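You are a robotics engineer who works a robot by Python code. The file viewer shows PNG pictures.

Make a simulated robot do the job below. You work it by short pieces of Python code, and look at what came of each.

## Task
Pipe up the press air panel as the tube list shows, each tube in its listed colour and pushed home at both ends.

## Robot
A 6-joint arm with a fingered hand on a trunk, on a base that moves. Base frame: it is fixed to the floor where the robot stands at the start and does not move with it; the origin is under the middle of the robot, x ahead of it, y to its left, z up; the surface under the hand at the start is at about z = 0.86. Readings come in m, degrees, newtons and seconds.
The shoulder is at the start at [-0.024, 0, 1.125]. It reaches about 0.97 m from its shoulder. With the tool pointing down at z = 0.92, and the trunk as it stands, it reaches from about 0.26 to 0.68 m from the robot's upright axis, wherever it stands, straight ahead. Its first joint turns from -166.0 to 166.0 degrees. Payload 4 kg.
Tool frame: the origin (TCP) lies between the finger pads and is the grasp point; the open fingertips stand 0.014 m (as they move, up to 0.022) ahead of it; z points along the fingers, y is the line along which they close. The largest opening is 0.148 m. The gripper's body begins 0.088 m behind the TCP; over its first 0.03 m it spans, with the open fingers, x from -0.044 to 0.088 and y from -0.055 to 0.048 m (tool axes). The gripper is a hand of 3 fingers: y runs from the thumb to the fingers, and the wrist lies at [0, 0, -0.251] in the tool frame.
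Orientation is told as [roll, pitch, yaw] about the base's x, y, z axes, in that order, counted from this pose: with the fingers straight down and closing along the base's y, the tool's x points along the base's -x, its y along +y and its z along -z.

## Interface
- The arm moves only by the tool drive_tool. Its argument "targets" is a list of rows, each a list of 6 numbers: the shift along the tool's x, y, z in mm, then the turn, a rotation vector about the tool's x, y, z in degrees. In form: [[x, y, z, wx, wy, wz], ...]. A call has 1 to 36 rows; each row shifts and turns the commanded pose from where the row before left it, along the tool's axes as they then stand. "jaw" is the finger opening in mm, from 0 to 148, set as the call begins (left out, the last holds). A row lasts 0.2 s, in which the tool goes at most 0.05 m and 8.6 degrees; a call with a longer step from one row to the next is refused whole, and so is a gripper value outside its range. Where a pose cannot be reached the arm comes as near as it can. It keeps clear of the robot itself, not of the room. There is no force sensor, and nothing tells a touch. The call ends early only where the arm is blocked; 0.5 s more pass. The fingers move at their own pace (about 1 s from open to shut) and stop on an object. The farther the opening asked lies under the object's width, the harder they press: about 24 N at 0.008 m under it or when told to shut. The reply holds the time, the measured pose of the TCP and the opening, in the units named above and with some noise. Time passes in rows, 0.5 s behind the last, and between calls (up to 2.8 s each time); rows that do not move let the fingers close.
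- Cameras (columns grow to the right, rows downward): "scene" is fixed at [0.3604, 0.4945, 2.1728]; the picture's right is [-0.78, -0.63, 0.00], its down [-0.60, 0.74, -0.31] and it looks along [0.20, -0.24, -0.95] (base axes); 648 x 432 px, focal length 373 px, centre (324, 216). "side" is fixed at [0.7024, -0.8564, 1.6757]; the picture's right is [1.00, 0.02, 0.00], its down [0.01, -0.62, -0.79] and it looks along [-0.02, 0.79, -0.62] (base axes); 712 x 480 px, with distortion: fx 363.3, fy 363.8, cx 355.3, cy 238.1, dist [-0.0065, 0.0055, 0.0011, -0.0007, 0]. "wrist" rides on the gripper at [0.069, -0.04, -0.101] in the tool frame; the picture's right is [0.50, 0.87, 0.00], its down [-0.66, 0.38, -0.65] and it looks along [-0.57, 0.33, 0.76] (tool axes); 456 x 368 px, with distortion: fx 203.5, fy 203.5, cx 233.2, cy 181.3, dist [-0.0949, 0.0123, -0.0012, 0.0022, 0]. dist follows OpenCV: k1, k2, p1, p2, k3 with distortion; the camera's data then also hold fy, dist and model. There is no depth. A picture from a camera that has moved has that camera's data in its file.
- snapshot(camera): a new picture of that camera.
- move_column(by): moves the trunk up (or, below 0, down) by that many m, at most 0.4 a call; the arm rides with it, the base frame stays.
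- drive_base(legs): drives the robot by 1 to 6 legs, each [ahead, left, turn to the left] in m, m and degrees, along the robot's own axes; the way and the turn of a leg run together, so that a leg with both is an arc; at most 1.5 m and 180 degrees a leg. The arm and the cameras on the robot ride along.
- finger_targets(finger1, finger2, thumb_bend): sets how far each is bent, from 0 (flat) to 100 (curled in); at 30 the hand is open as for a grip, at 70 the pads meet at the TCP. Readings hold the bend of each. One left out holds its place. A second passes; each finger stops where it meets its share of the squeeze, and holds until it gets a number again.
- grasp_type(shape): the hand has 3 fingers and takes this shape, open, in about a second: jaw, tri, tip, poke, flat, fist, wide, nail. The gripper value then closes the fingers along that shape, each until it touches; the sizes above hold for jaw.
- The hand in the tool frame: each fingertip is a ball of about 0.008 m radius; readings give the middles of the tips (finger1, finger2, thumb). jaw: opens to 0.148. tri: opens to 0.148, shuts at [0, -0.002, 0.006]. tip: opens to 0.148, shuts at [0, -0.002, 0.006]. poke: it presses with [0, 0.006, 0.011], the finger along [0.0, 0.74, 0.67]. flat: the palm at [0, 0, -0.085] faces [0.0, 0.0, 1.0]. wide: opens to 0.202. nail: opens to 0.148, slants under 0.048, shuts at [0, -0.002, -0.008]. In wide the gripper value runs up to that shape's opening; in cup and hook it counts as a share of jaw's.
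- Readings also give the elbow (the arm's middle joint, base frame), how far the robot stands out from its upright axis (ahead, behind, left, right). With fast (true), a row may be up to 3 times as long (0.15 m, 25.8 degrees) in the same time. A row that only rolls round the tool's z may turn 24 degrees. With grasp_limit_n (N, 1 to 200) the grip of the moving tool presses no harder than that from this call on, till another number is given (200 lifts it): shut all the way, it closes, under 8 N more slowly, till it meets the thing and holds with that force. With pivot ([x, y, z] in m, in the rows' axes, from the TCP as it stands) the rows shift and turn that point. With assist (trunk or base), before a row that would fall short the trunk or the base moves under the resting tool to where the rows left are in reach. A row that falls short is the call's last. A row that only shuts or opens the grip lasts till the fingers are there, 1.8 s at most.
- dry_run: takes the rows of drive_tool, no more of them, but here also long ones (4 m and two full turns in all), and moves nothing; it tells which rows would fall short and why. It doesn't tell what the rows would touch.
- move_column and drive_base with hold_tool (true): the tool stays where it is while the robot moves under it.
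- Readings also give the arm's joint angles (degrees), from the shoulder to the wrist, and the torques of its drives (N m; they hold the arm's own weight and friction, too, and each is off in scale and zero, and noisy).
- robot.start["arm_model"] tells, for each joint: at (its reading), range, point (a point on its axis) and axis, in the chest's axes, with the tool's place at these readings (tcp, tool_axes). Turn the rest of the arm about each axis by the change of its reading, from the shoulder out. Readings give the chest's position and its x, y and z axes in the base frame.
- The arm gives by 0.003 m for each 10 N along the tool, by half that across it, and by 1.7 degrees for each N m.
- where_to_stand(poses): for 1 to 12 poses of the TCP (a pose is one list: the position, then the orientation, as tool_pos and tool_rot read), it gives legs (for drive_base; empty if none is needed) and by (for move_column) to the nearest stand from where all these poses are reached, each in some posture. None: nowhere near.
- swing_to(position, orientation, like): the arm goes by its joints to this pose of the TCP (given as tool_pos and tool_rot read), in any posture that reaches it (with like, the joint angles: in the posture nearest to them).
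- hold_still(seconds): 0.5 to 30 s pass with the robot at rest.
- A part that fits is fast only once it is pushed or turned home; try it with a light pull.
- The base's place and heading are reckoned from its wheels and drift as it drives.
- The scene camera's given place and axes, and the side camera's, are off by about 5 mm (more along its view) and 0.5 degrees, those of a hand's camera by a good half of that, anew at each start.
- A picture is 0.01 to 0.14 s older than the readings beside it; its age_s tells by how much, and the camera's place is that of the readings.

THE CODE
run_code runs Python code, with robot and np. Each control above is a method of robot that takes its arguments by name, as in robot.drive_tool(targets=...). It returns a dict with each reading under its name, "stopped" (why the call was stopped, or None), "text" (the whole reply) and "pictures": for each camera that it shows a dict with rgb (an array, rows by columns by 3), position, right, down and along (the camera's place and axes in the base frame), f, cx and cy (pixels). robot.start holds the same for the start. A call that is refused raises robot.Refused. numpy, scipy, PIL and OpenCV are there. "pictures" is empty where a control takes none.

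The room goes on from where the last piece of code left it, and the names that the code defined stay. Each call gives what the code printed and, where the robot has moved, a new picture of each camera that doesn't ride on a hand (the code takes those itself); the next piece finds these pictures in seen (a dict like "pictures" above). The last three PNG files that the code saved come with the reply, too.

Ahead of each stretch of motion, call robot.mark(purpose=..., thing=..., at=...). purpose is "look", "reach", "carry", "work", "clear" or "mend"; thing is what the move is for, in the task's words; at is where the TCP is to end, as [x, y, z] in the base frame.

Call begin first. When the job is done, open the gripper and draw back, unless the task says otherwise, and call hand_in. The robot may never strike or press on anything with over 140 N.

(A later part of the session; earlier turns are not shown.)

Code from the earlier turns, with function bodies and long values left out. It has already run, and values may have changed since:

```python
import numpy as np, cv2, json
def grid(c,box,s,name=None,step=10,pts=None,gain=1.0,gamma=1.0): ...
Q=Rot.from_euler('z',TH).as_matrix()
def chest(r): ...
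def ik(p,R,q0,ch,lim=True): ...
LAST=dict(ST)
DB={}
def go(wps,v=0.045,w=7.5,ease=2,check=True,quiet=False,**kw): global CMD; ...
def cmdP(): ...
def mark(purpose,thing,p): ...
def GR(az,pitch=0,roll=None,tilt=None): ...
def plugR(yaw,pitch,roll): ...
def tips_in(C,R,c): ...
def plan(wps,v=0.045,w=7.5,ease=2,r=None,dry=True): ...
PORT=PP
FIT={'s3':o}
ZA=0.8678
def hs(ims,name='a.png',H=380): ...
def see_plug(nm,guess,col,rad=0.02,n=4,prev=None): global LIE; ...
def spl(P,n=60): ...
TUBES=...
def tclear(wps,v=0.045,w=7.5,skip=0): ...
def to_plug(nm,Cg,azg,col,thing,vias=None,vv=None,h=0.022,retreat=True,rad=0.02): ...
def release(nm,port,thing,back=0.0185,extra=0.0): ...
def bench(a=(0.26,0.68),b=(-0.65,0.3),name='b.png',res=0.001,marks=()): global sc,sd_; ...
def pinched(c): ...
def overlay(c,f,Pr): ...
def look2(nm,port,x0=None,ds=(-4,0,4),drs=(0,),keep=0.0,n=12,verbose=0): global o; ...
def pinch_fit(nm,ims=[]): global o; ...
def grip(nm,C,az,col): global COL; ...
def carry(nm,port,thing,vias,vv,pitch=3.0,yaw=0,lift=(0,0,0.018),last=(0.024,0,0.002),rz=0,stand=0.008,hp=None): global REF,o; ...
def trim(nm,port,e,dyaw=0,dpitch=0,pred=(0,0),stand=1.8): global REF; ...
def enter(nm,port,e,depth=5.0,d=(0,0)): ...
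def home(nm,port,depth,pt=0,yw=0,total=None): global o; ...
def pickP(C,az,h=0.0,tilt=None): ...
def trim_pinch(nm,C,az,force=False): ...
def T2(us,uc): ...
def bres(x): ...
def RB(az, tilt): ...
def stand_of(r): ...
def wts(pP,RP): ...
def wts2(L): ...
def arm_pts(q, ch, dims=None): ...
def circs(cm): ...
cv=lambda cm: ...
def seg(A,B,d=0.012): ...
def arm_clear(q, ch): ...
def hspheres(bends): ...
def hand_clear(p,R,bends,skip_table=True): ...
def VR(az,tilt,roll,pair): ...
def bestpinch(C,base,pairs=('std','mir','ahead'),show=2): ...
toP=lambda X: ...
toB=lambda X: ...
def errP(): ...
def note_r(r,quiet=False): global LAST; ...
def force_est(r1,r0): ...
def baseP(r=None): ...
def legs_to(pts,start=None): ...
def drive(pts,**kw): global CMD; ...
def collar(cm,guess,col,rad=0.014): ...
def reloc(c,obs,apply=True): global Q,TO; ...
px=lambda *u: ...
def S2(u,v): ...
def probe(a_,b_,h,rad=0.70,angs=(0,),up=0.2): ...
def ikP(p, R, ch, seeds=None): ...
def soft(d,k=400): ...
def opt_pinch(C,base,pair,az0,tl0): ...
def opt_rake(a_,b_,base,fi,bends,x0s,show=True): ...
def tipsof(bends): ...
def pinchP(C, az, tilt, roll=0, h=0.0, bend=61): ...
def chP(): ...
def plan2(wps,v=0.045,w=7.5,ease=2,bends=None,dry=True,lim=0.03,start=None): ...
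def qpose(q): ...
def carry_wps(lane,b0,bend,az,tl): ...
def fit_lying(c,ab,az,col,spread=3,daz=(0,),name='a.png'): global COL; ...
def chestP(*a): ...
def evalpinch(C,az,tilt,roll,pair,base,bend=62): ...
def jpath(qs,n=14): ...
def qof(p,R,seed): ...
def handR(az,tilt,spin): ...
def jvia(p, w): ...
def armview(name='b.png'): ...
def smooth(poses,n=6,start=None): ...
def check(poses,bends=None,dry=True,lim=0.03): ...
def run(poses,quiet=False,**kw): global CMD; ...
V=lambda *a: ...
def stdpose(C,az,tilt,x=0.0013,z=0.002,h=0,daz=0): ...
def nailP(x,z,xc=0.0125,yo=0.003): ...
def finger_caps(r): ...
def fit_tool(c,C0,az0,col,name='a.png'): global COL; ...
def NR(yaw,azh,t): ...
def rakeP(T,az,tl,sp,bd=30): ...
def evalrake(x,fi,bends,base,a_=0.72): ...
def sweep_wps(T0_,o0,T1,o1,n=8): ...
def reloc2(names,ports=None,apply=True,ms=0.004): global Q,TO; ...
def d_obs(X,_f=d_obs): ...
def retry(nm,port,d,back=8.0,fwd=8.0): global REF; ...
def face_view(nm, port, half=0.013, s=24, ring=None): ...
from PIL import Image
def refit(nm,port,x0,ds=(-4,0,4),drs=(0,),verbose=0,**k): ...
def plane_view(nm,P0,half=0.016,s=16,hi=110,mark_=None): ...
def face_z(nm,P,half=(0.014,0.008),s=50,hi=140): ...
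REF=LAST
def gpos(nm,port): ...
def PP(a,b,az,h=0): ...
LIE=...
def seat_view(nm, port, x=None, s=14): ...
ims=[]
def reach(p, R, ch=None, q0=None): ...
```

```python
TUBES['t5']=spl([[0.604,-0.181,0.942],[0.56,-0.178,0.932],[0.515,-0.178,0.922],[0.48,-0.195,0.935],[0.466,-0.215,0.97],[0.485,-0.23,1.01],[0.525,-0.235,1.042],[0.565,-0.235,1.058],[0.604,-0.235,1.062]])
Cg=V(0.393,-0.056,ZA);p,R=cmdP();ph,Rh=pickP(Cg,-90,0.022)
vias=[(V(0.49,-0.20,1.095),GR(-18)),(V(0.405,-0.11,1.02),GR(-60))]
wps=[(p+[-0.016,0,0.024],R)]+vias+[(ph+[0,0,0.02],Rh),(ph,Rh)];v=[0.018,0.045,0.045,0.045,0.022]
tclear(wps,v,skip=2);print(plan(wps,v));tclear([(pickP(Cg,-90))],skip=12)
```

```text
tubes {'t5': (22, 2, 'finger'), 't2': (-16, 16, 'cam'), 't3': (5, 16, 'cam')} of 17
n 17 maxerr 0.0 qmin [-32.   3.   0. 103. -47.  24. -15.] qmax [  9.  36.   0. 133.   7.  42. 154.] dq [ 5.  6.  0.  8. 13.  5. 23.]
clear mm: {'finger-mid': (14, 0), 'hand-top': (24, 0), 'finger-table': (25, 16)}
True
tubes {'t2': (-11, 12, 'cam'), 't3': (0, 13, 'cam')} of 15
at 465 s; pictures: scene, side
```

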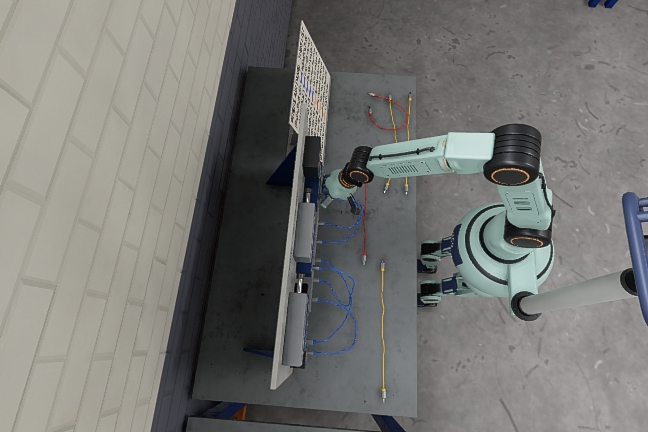

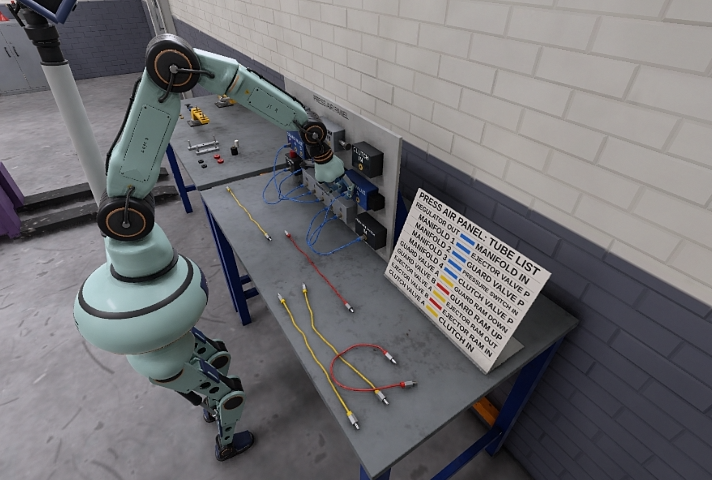

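```python
COL='yellow'
vias=[(V(0.485,-0.20,1.095),GR(-18)),(V(0.385,-0.115,1.01),GR(-62))]
res=to_plug('y2a',(0.393,-0.056),-90,'yellow','yellow tube 6',vias=vias,h=0.018)
```

```text
tubes {'t5': (22, 2, 'finger'), 't2': (-16, 15, 'cam'), 't3': (3, 16, 'cam')} of 17
n 17 maxerr 0.0 qmin [-32.   2.   0. 103. -49.  23. -15.] qmax [  9.  36.   0. 136.   7.  42. 155.] dq [ 5.  6.  0.  9. 14.  5. 23.]
clear mm: {'finger-mid': (14, 0), 'hand-top': (24, 0), 'finger-table': (21, 16)}
t 468.4 stop None P [ 0.3919 -0.0436  0.8896] err [-1.1 -0.1 -0. ] q [-31.6, 36.4, 0.0, 119.8, -38.0, 40.4, 154.5]
y2a lie [391.7 -56.1 867.5 -87.6   1.   60.2] cost 0.47 tips [[3.3, 22.0, 21.6], [-0.1, -20.6, 20.7]] err [-0.5 -0.3 -0.3]
at 468 s; pictures: scene, side, a.png
```

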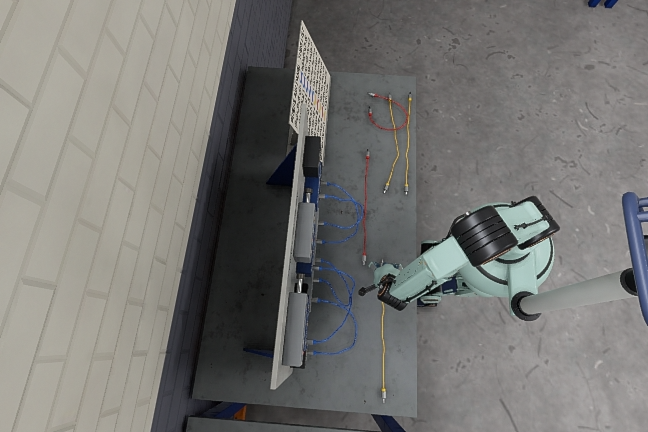

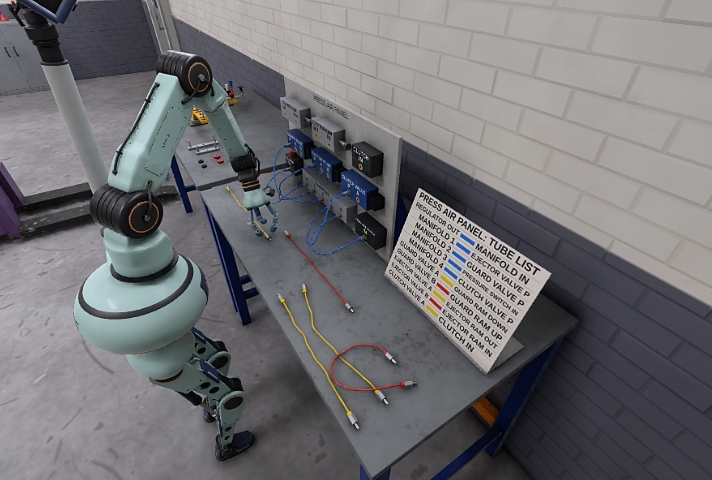

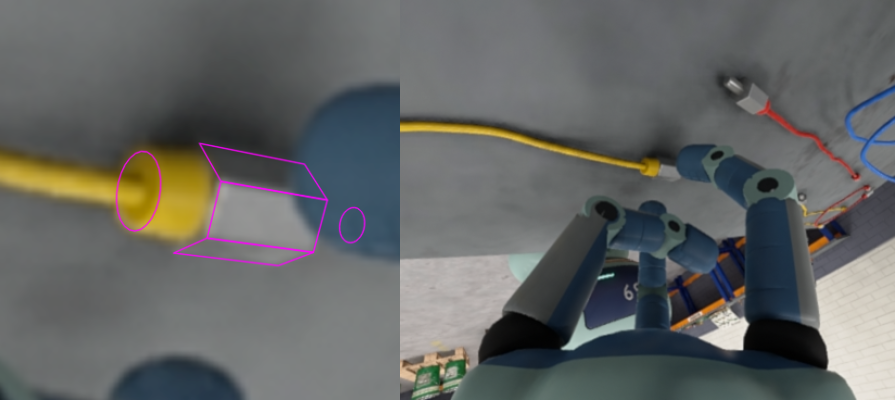

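```python
print(grip('y2b',*res,'yellow'))
```

```text
y2b lie [393.5 -55.6 867.2 -87.    0.7  62.2] cost 0.49 tips [[3.8, 20.6, 3.0], [1.6, -22.1, 2.1]] err [ 0.6 -1.1 -0.9]
trim mm [0.8 1.7 0. ] deg 0.6
not placed [ 2.7  -0.75  2.55]
False
at 470 s; pictures: scene, side, a.png
```

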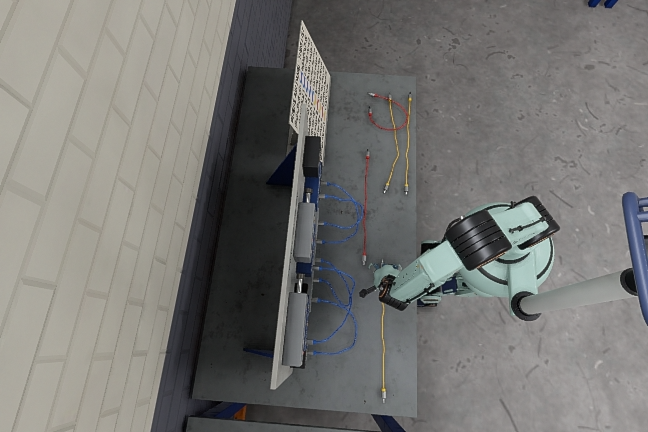

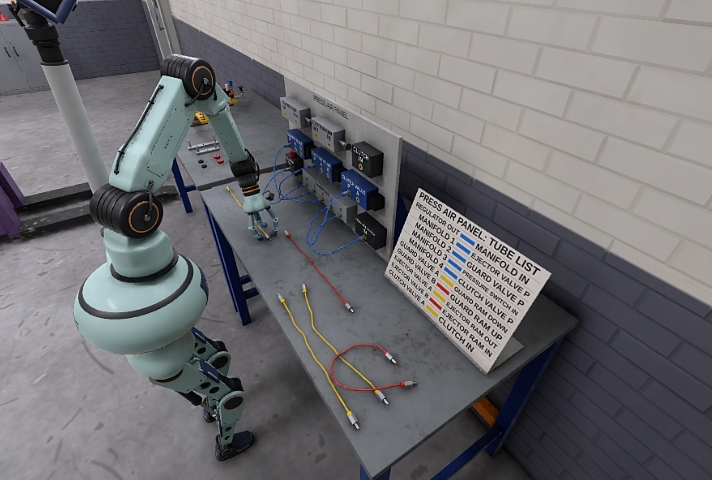

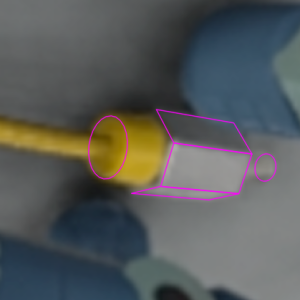

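```python
p,R=cmdP();go([(p+V(0.6,1.4,0.7)*1e-3,R)],v=0.006,ease=1,quiet=True)
C,az,im=see_plug('y2c',(0.3935,-0.0516),'yellow',prev=LIE)
tp=tips_in(C,plugR(az,0,0),{'r':LAST})[:2].mean(0);print(tp)
if -0.3<tp[0]<3.0 and abs(tp[1])<2.4 and 2.4<tp[2]<5.8:print(pinch_fit('y2c',[im]))
```

```text
y2c lie [393.6 -55.8 867.7 -86.8   0.7  62.6] cost 0.51 tips [[1.6, 21.8, 3.9], [-0.8, -20.9, 2.9]] err [ 0.8 -0.8 -0.7]
[0.4  0.45 3.4 ]
pinch [[10.6, 1.3, 0.0], [-9.9, 2.8, 0.0]] [71.0, 71.0, 100.0] dz -2.1
  0.696 [ 6.  -0.1 -3.6  0.5  2.7 65.4]
  0.697 [ 5.8  0.  -3.5  1.   3.1 65.4]
  0.697 [ 6.1 -0.2 -3.7 -0.4  1.9 65.4]
pinch at [-5.7  0.3  4.3] [ 5.7  0.1 -3.4  0.8  2.9 65.5]
True
at 471 s; pictures: scene, side, a.png
```

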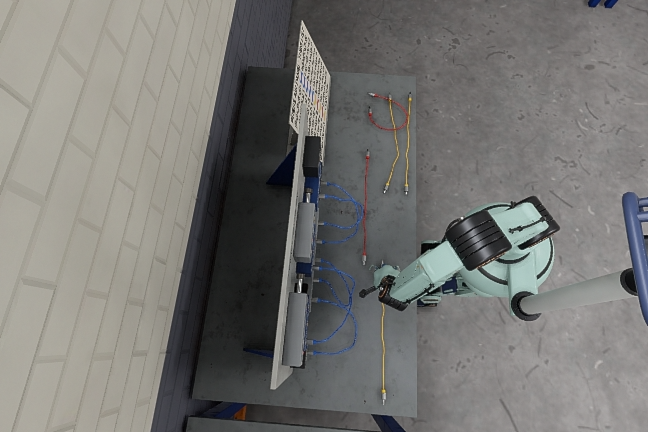

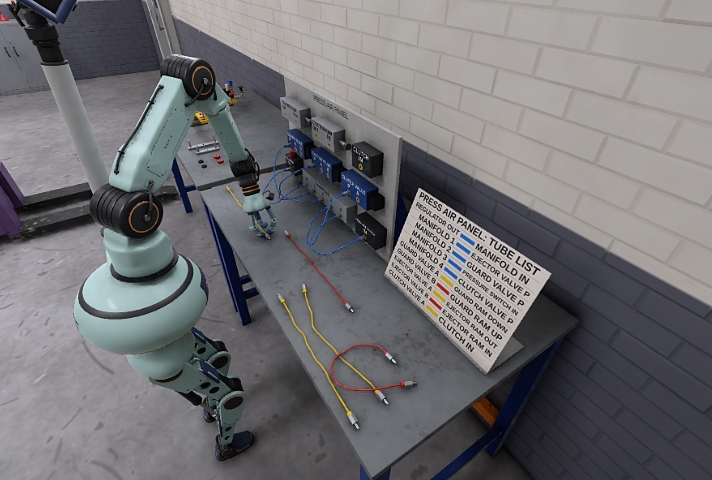

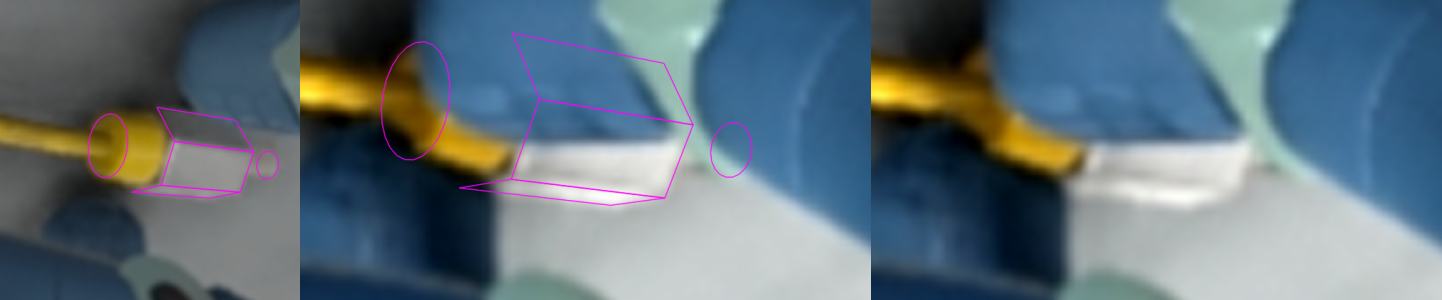

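```python
res=carry('gaa','GV_A','yellow tube 6 to GUARD VALVE A',[(V(0.378,-0.065,0.965),GR(-82)),(V(0.40,-0.015,1.065),GR(-52)),(V(0.49,0.11,1.082),GR(-14))],[0.032,0.04,0.045],pitch=6,stand=0.009,lift=(-0.002,-0.002,0.018))
```

```text
tubes {'t2': (-10, 1, 'cam'), 't3': (4, 0, 'cam')} of 20
n 20 maxerr 0.0 qmin [-41.  10.   0.  84. -41.  38.  46.] qmax [-32.  38.   0. 127. -19.  48. 156.] dq [ 2.  5.  0.  7.  6.  2. 12.]
clear mm: {'finger-table': (7, 0), 'finger-mid': (29, 19)}
t 475.7 stop None P [0.5841 0.1588 1.0656] err [ 1.3 -1.1 -0.5] q [-35.1, 32.6, 0.0, 84.5, -18.5, 45.0, 45.3]
  0.527 [ 7.   0.  -3.7 -2.8  5.7 64.3]
  0.531 [ 7.3 -0.1 -3.9 -1.8  6.2 64.8]
  0.531 [ 7.3 -0.2 -4.  -2.6  5.6 64.3]
  0.534 [ 7.2 -0.2 -4.  -2.8  5.4 64. ]
gaa 0.53 [ 7.1 -0.1 -3.9 -2.5  5.7 64.6] sp 1.4 pinch [-6.9  0.1  5.2] ring [0.1 1.1] 80/71 | tip-ring [-4.5 -2.2 -2.5] u -3.4 v -0.2 yaw -2.4 pitch -0.3 | tips [[10.6, 1.3, 0.0], [-9.9, 2.8, 0.0]] err [ 0.9 -1.5 -0.5]
gaa REG [-0.3  3.6] vis 1.01 cost 0.82 con 31 dist 0.239
gaa M_IN [-5.7  4.2] vis 1.03 cost 6.63 con 31 dist 0.282
gaa EV_A [-2.5 -0.8] vis 0.51 cost 0.20 con 54 dist 0.317
at 478 s; pictures: scene, side, a.png
```

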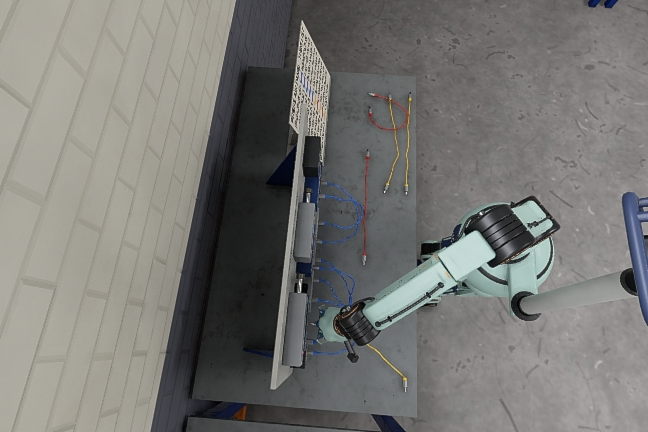

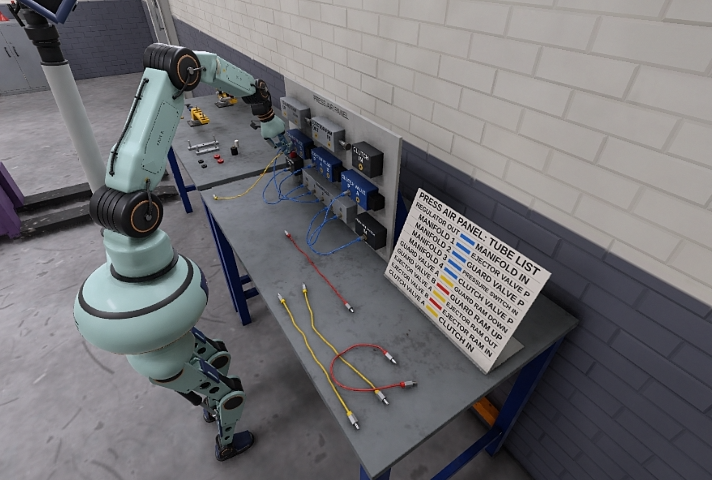

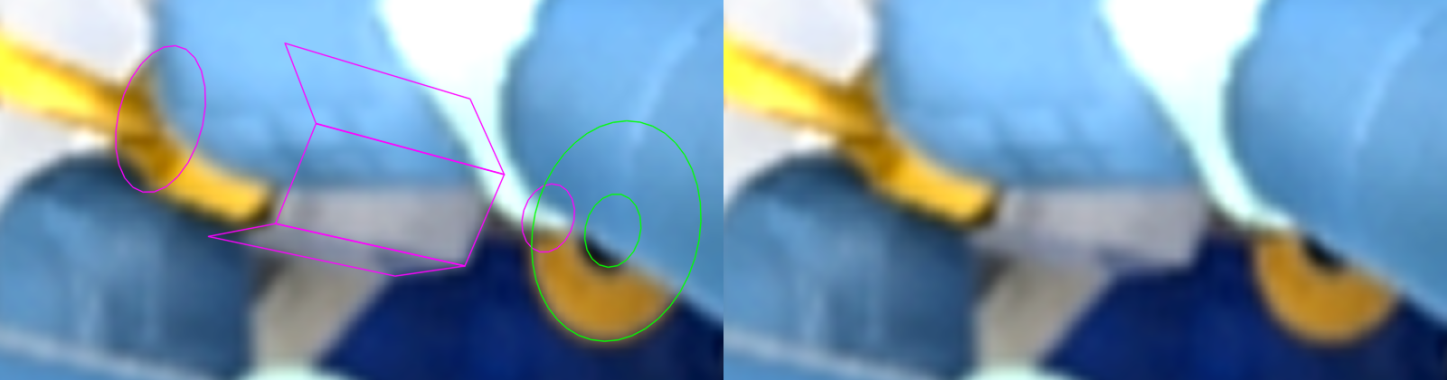

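```python
mark('work','yellow tube 6 into GUARD VALVE A',cmdP()[0]+[0.02,0,0])
e,yw,pt,i1=trim('gab','GV_A',res[0],1.5,0.5,pred=(0.2,0.2),stand=3.2)
Pr=gpos('gab','GV_A');J,I=face_z('gab',Pr,hi=200);Image.fromarray(J[::2,::2]).save('a.png');Image.fromarray(i1).save('b.png')
```

```text
gab 0.44 [ 7.3 -0.2 -4.  -2.5  6.1 64.5] sp 1.1 pinch [-6.9  0.2  5.3] ring [-0.1  0.7] 78/63 | tip-ring [-2.5 -0.6  0.1] u -0.3 v 0.5 yaw -1.0 pitch 0.4 | tips [[10.6, 1.3, 0.0], [-9.9, 2.8, 0.0]] err [-0.6 -1.6  0. ]
  G-ring [-43.4   0.3   5. ] u 3.8 v 3.3 TCP [ 585.54  158.88 1067.5 ]
at 479 s; pictures: scene, side, a.png, b.png
```

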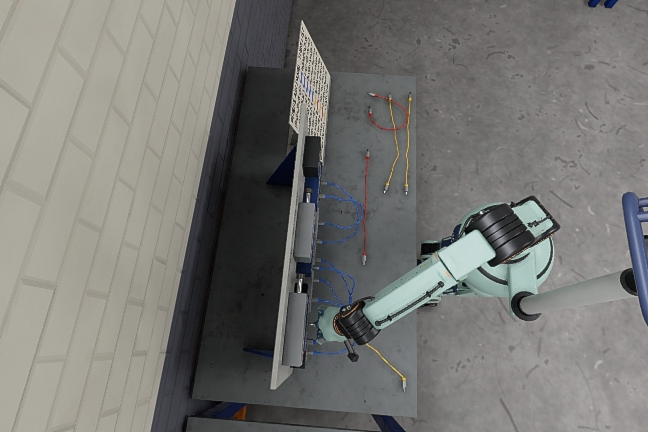

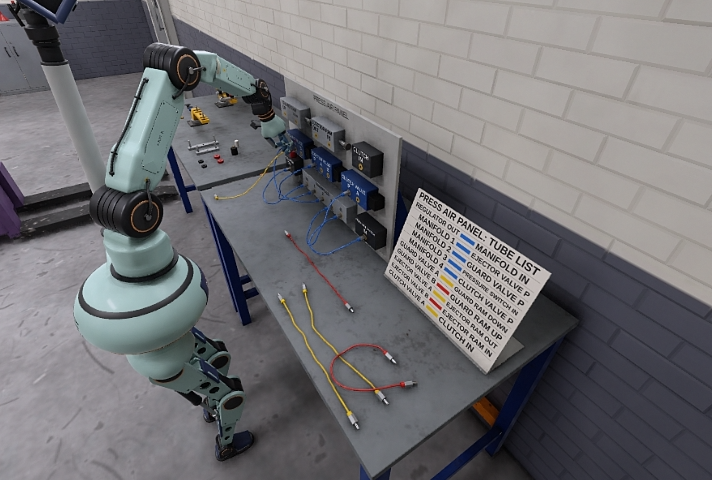

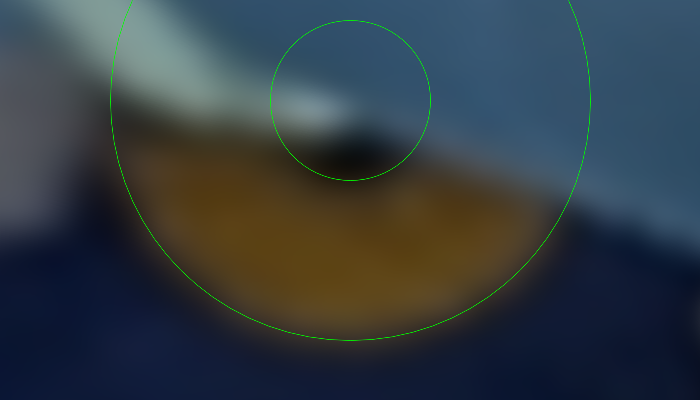

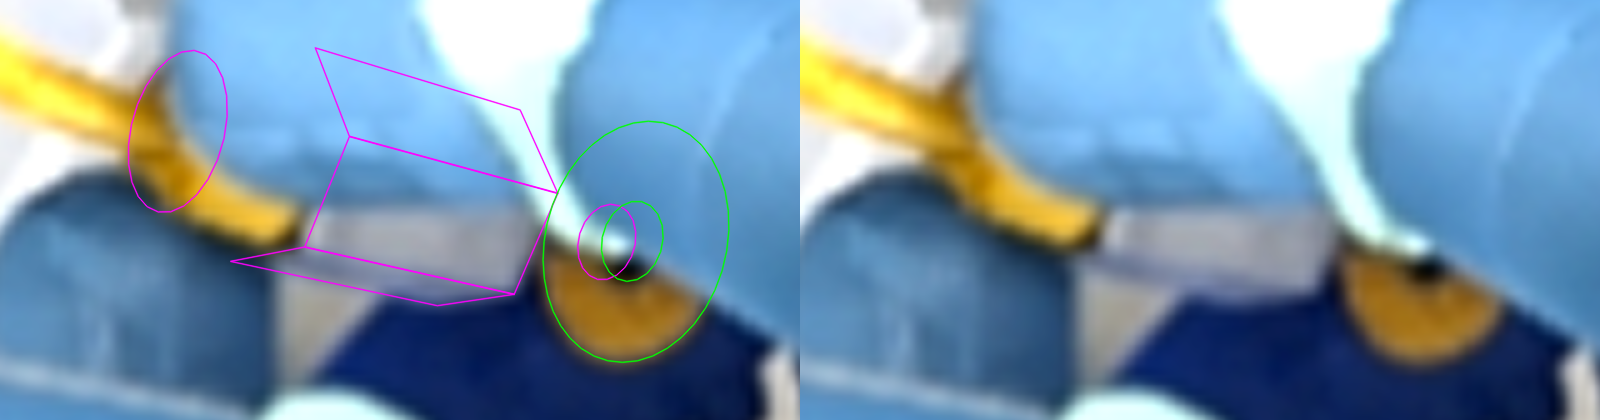

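```python
def creep(nm,port,fw,d=(0,0),hi=200):
    global REF
    p,R=cmdP();dd=V(0,d[0],d[1])*1e-3
    wps=([(p+dd+[fw*0.25e-3,0,0],R)] if np.abs(d).max()>0.25 else [])+[(p+dd+[fw*1e-3,0,0],R)]
    go(wps,v=0.003,ease=1,quiet=True);print('F',np.round(force_est(LAST,REF),1))
    e,yw,pt,i1=look2(nm,port,ds=(-3,0,3),keep=0.3);Pr=gpos(nm,port);J,I=face_z(nm,Pr,hi=hi)
    hs([i1,J],H=300);return e
e=creep('gac','GV_A',2.0,(0,-0.2))
```

```text
F [-0.3  0.1  0.5]
gac 0.54 [ 7.3 -0.  -3.9 -3.4  5.4 65.6] sp 0.7 pinch [-7.   0.   5.2] ring [0.4 1.3] 96/58 | tip-ring [-0.3 -0.3 -1.5] u -1.3 v -0.8 yaw -1.6 pitch 0.1 | tips [[10.6, 1.3, 0.0], [-9.9, 2.8, 0.0]] err [-0.4 -0.5 -0.6]
  G-ring [-41.3   0.9   3.6] u 3.2 v 2.0 TCP [ 587.7   159.88 1066.71]
at 479 s; pictures: scene, side, a.png
```

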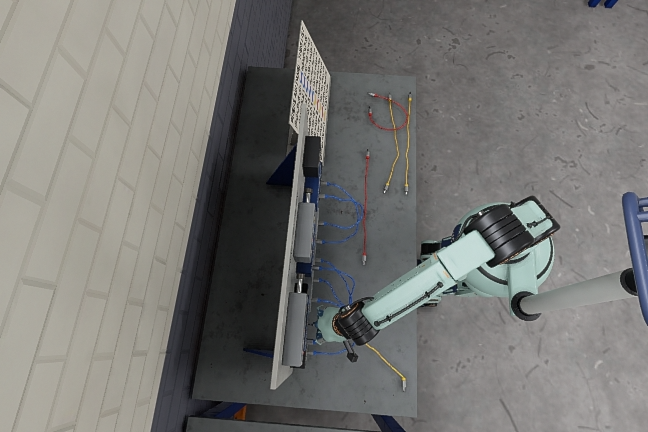

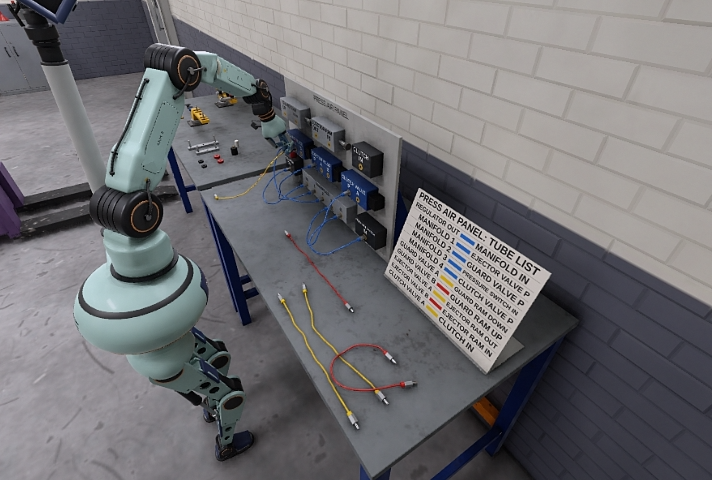

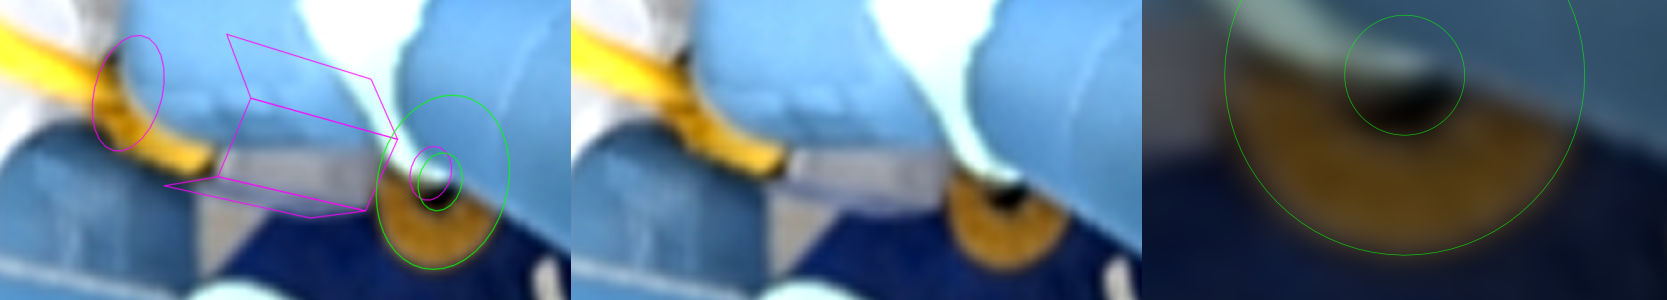

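```python
p,R=cmdP();go([(p+V(0,-0.15,0.9)*1e-3,R)],v=0.003,ease=1,quiet=True);REF=LAST
e,yw,pt,i1=look2('gad','GV_A',ds=(-3,0,3),keep=0.5);Pr=gpos('gad','GV_A');J,I=face_z('gad',Pr,hi=200);hs([i1,J],H=300)
```

```text
gad 0.54 [ 7.4 -0.2 -4.  -3.2  5.2 65. ] sp 0.5 pinch [-7.1  0.1  5.2] ring [-0.   0.2] 80/54 | tip-ring [ 0.5 -0.7 -0.4] u -0.7 v 0.2 yaw -1.7 pitch -0.1 | tips [[10.6, 1.3, 0.0], [-9.9, 2.8, 0.0]] err [ 0.3 -1.1 -1.3]
  G-ring [-40.6   0.6   5. ] u 3.9 v 3.1 TCP [ 588.43  159.2  1066.9 ]
at 480 s; pictures: scene, side, a.png
```

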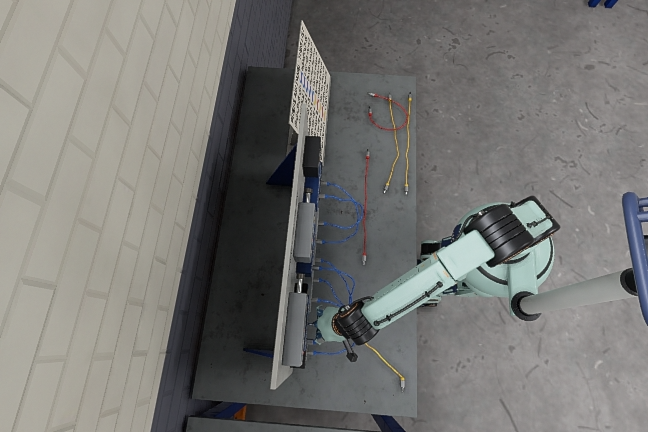

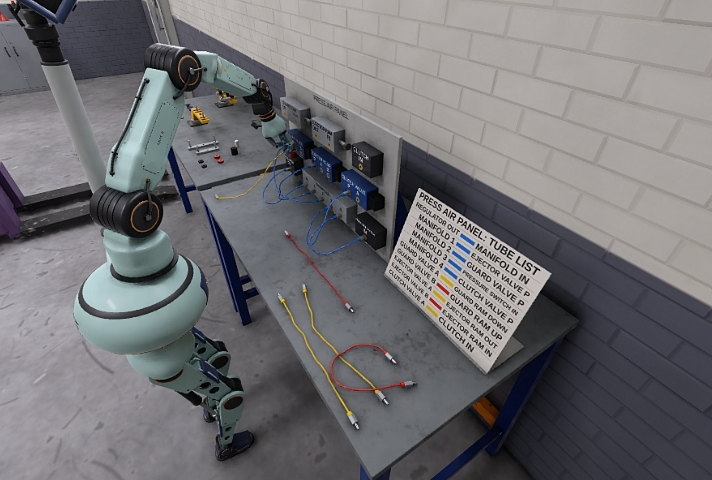

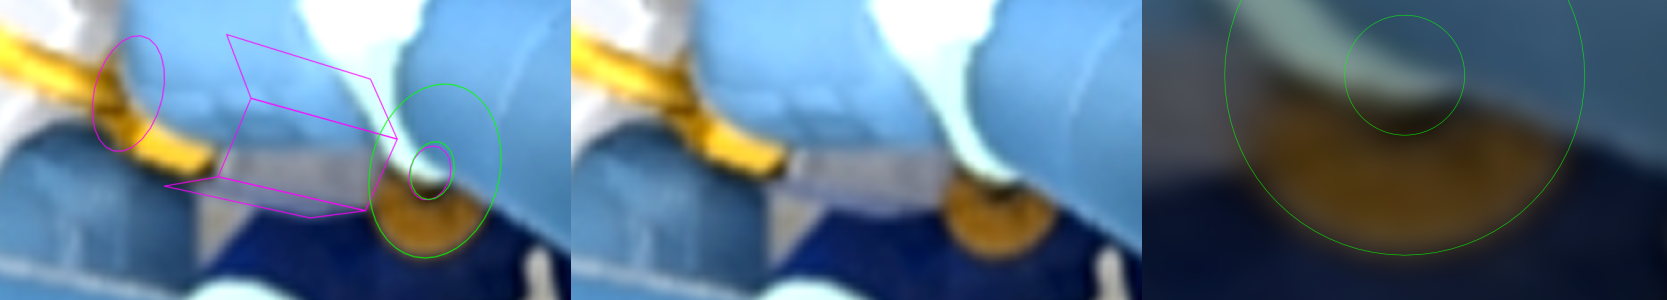

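```python
e,yw,pt,i1=enter('gae','GV_A',e,depth=4.0);hs([i1],H=330,) ;F=force_est(LAST,REF)
if e[0]>2.8 and F[0]<5.5:
    d=home('gaf','GV_A',e[0],pt=1,total=(26.8-e[0])*1e-3);print(d)
```

```text
F [1.7 0.2 0.6]
gae 0.55 [ 7.3 -0.4 -4.2 -3.7  5.1 65.4] sp 0.3 pinch [-7.7  0.3  4.8] ring [-0.1  0.7] 81/45 | tip-ring [ 3.9 -1.1 -0.8] u -1.3 v 0.3 yaw -2.2 pitch -0.5 | tips [[10.6, 1.3, 0.0], [-9.9, 1.2, 0.7]] err [-0.7 -1.  -0.8]
F [15.   0.5  1.5] lean 0.5
gaf fit 0.61 [-0.3 -0.6 -5.6 -3.   4.7 61.4] pinch [-7.7  0.5  5.6] ring [-1.  0.] | tip-port [14.1 -0.9 -0.2] yaw -1.6 pitch -0.8 tips [[10.2, -5.8, -2.5], [-9.7, -6.0, -2.2]] err [-5.8 -0.6 -0.5]
14.057980215570144
at 484 s; pictures: scene, side, a.png
```

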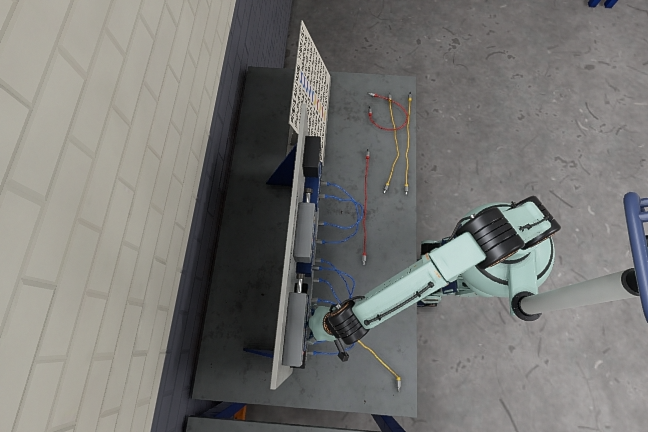

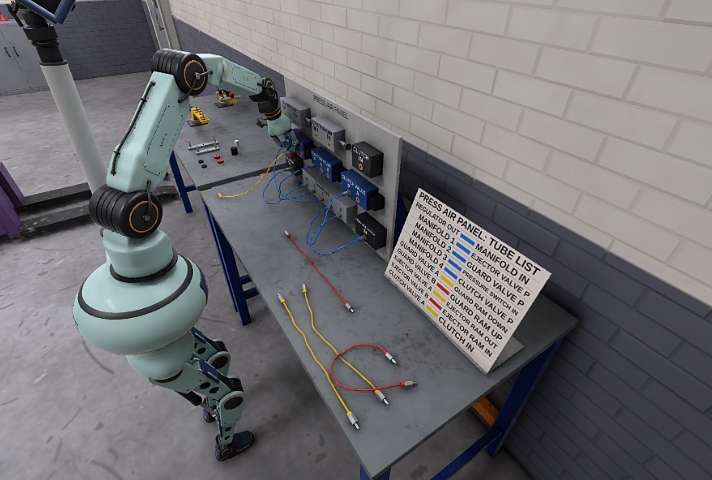

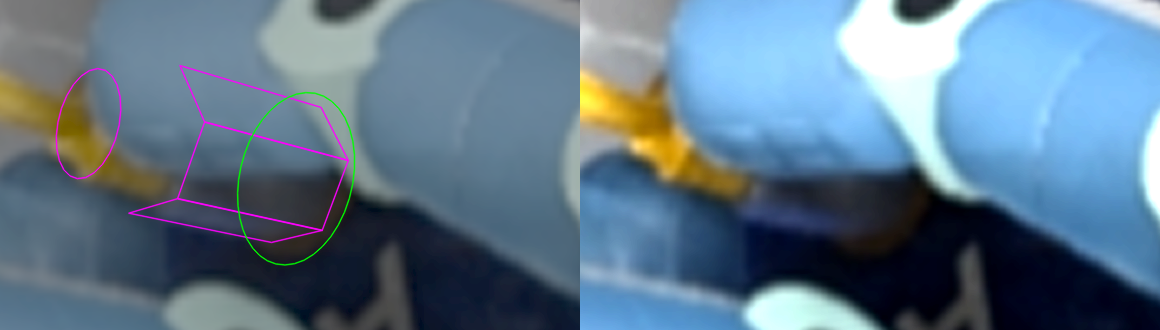

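```python
print(release('gag','GV_A','yellow tube 6 at GUARD VALVE A',back=0.019))
bench(a=(0.26,0.68),b=(-0.87,0.42),res=0.0009)
```

```text
F [-4.5  0.3  2. ]
gag fit 0.53 [10.7 -0.3 -3.7 -1.6  5.1 62.7] pinch [-6.3 -0.   4.8] ring [0.  0.5] | tip-port [14.2 -0.   0.2] yaw -0.1 pitch -0.0 tips [[10.2, 6.3, 2.2], [-10.6, 5.4, 1.5]] err [ 2.2 -1.2 -1.7]
GV_A seat: cost 0.52 gap -0.1 mm ring [0.3 0.4] roll,yaw,pitch [12.3 -0.1  1.1]
True
at 486 s; pictures: scene, side, a.png, b.png
```

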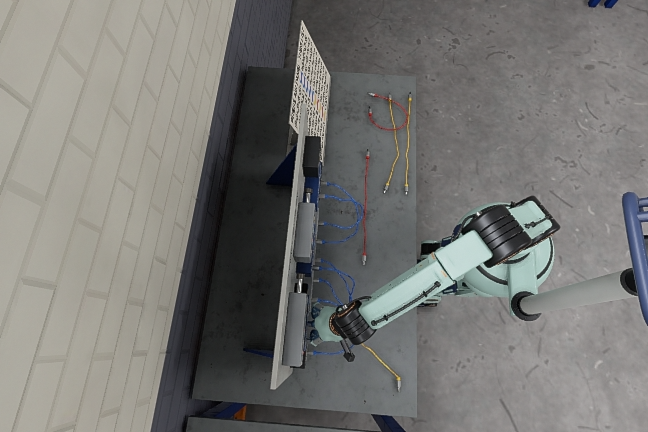

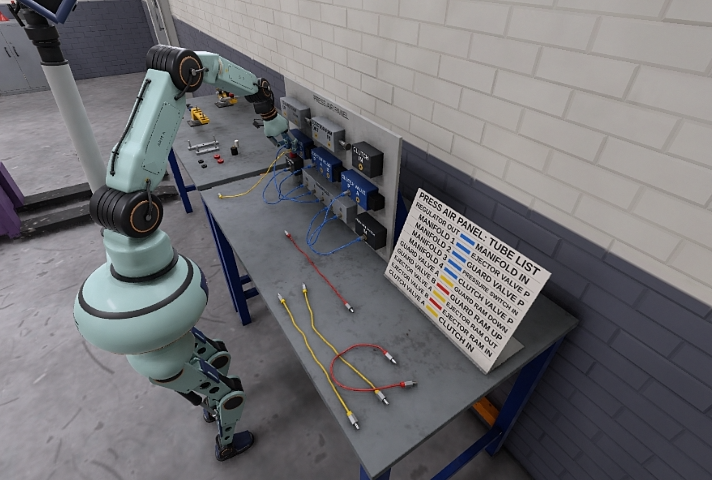

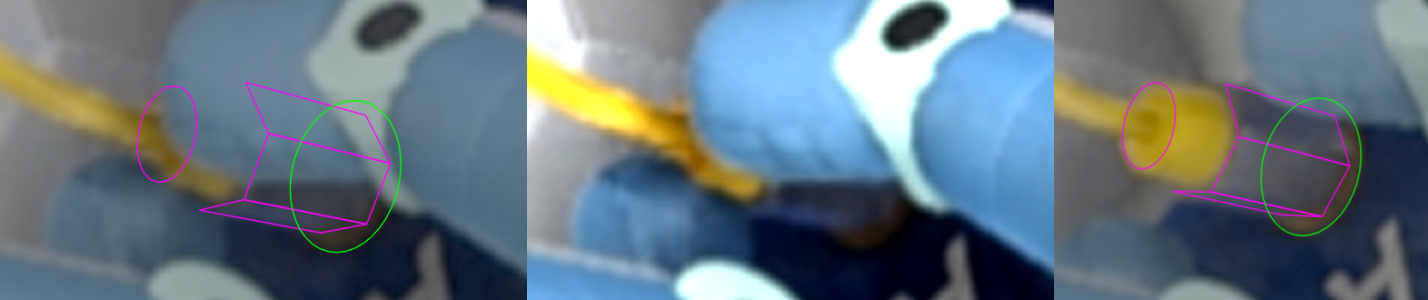

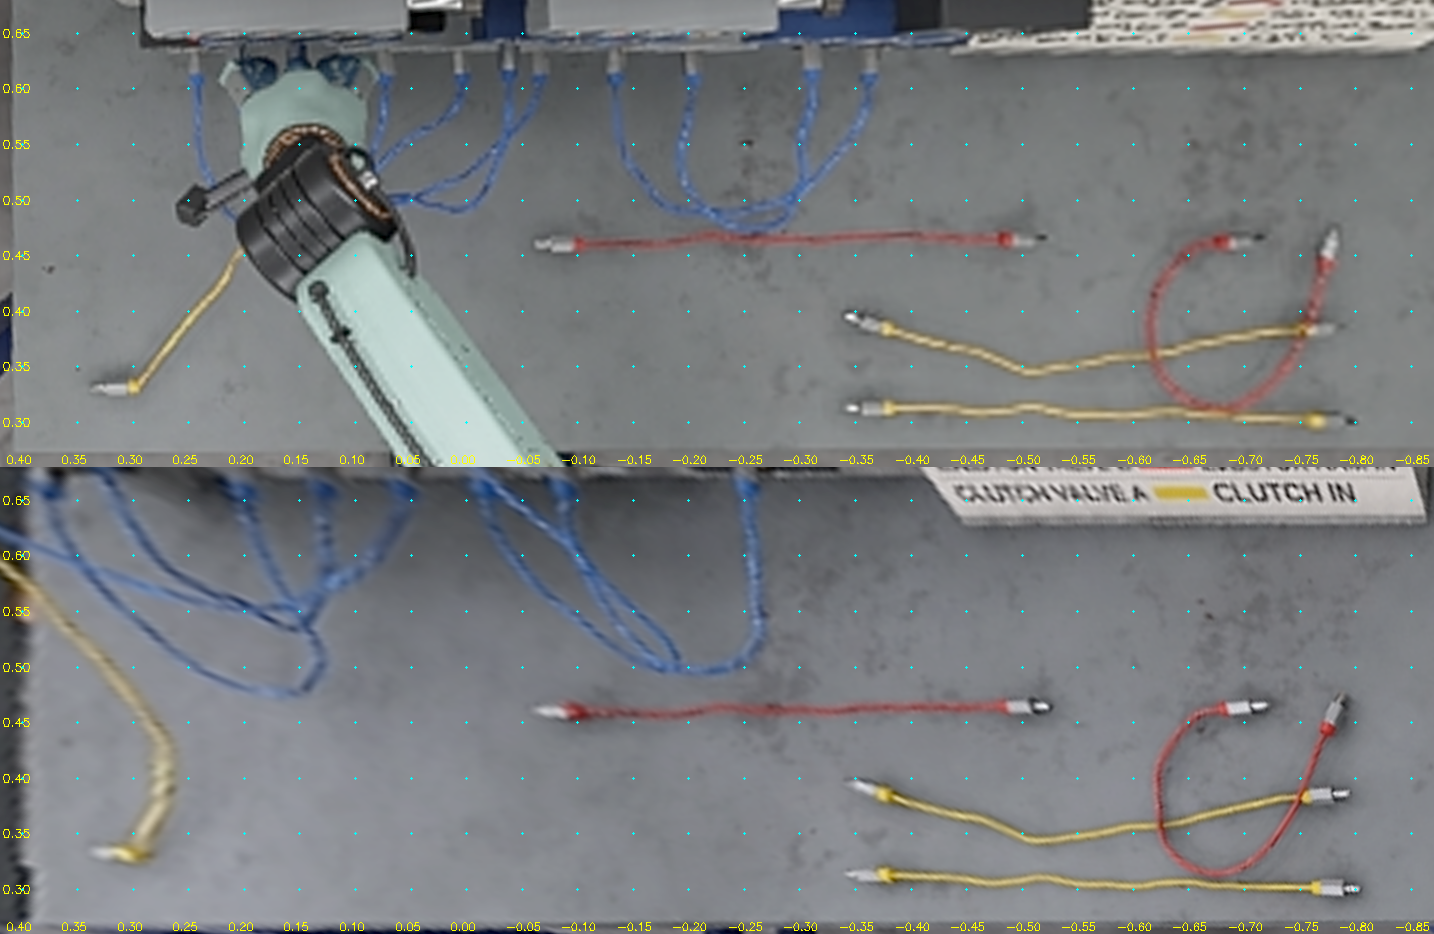

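```python
print({k:np.round(FIT[k][1],1).tolist() for k in FIT if k.startswith('b5')})
ims=[]
for n in ('b5p','b5l','b5h','b5d','b5ah','b5al'):
    I=grid(DB[n],(190,140,300,205),5,None,0);I=np.ascontiguousarray(I);cv2.putText(I,n+' z%.2f'%DB[n]['r']['tool_pos'][2],(5,25),0,0.7,(255,255,0),2);ims.append(I)
Image.fromarray(np.vstack([np.hstack(ims[i:i+3]) for i in(0,3)])).save('a.png')
```

```text
{'b5ah': [5.9, 0.1, -4.4, -1.5, 2.9, 3.0], 'b5qh': [5.2, -0.4, -3.2, 1.1, 3.9, -16.1]}
at 486 s; pictures: a.png
```

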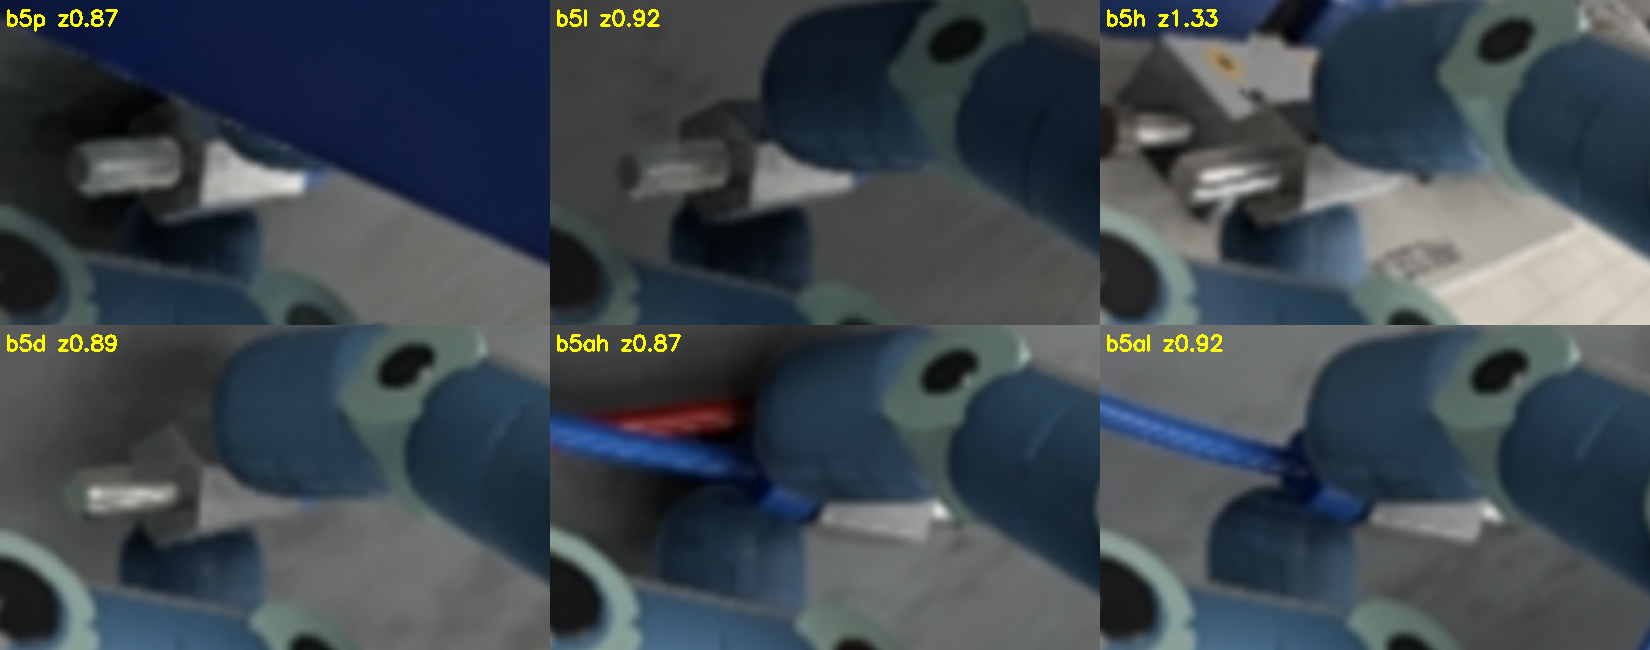

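```python
TUBES['y6']=spl([[0.603,0.159,1.062],[0.56,0.165,1.047],[0.50,0.195,1.0],[0.44,0.235,0.95],[0.38,0.27,0.90],[0.333,0.297,0.868]])
COL='red'
vias=[(V(0.50,0.08,1.115),GR(-6)),(V(0.44,-0.25,1.10),GR(-40)),(V(0.455,-0.58,0.975),GR(-76))]
res=to_plug('r2a',(0.463,-0.684),-85,'red','red tube 7',vias=vias,vv=[0.045,0.05,0.05],h=0.02)
```

```text
tubes {'y6': (28, 2, 'finger')} of 24
n 24 maxerr 0.0 qmin [-36.  -1.   0.  82. -34.  21.  43.] qmax [ 43.  52.   0. 131. -18.  46.  68.] dq [7. 6. 0. 9. 5. 3. 7.]
clear mm: {'finger-mid': (15, 0), 'hand-top': (26, 0), 'finger-table': (22, 23)}
t 491.2 stop None P [ 0.4617 -0.6706  0.8903] err [-0.2  1.  -1.3] q [43.2, 51.8, 0.0, 82.9, -30.9, 26.5, 67.3]
r2a lie [ 460.1 -684.8  867.6  -81.2    1.8   -2.6] cost 0.41 tips [[1.3, 21.9, 24.5], [-1.3, -20.1, 22.7]] err [-1.2  0.9 -0.5]
at 491 s; pictures: scene, side, a.png
```

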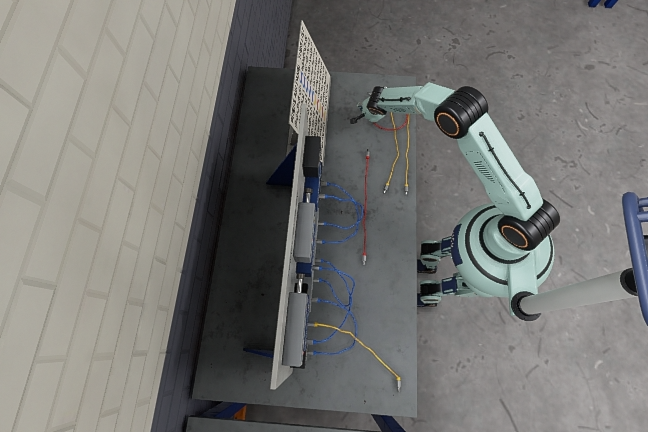

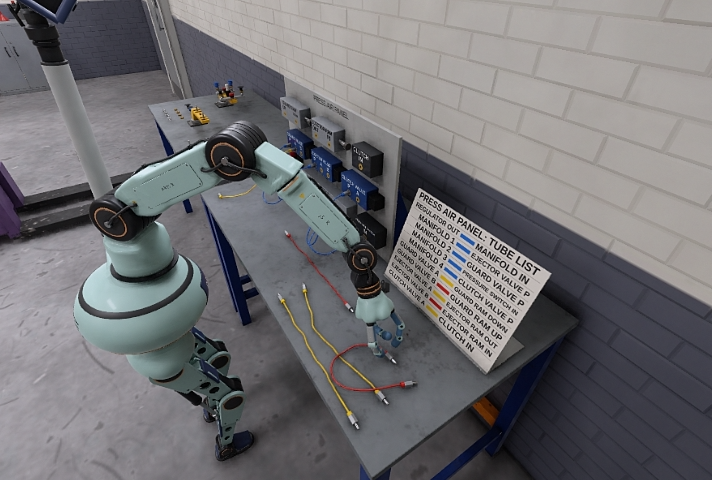

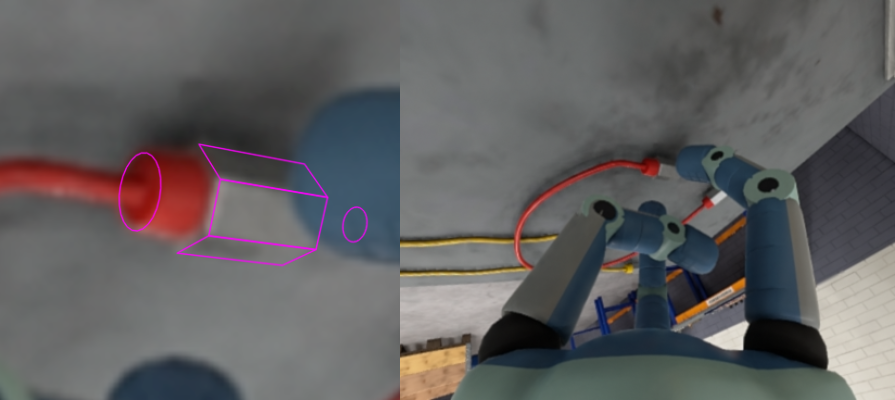

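```python
print(grip('r2b',*res,'red'))
```

```text
r2b lie [ 459.4 -685.1  867.5  -82.6   -0.1   -1.3] cost 0.40 tips [[0.3, 21.9, 4.4], [1.4, -20.2, 2.6]] err [-0.2  1.5 -0.6]
trim mm [-1.2 -0.6  0. ] deg 1.5
pinch [[9.9, 1.9, 0.1], [-11.3, 2.0, 0.0]] [71.0, 71.0, 100.0] dz 0.1
  0.433 [  5.1  -0.8  -4.5  -4.9   1.8 -16.1]
  0.440 [  5.3  -0.8  -4.5  -3.6   3.  -15.9]
  0.444 [  5.2  -0.9  -4.7  -4.8   1.2 -15.3]
pinch at [-5.3 -0.3  5.2] [  5.2  -0.8  -4.6  -4.4   2.  -15.8]
True
at 494 s; pictures: scene, side, a.png
```

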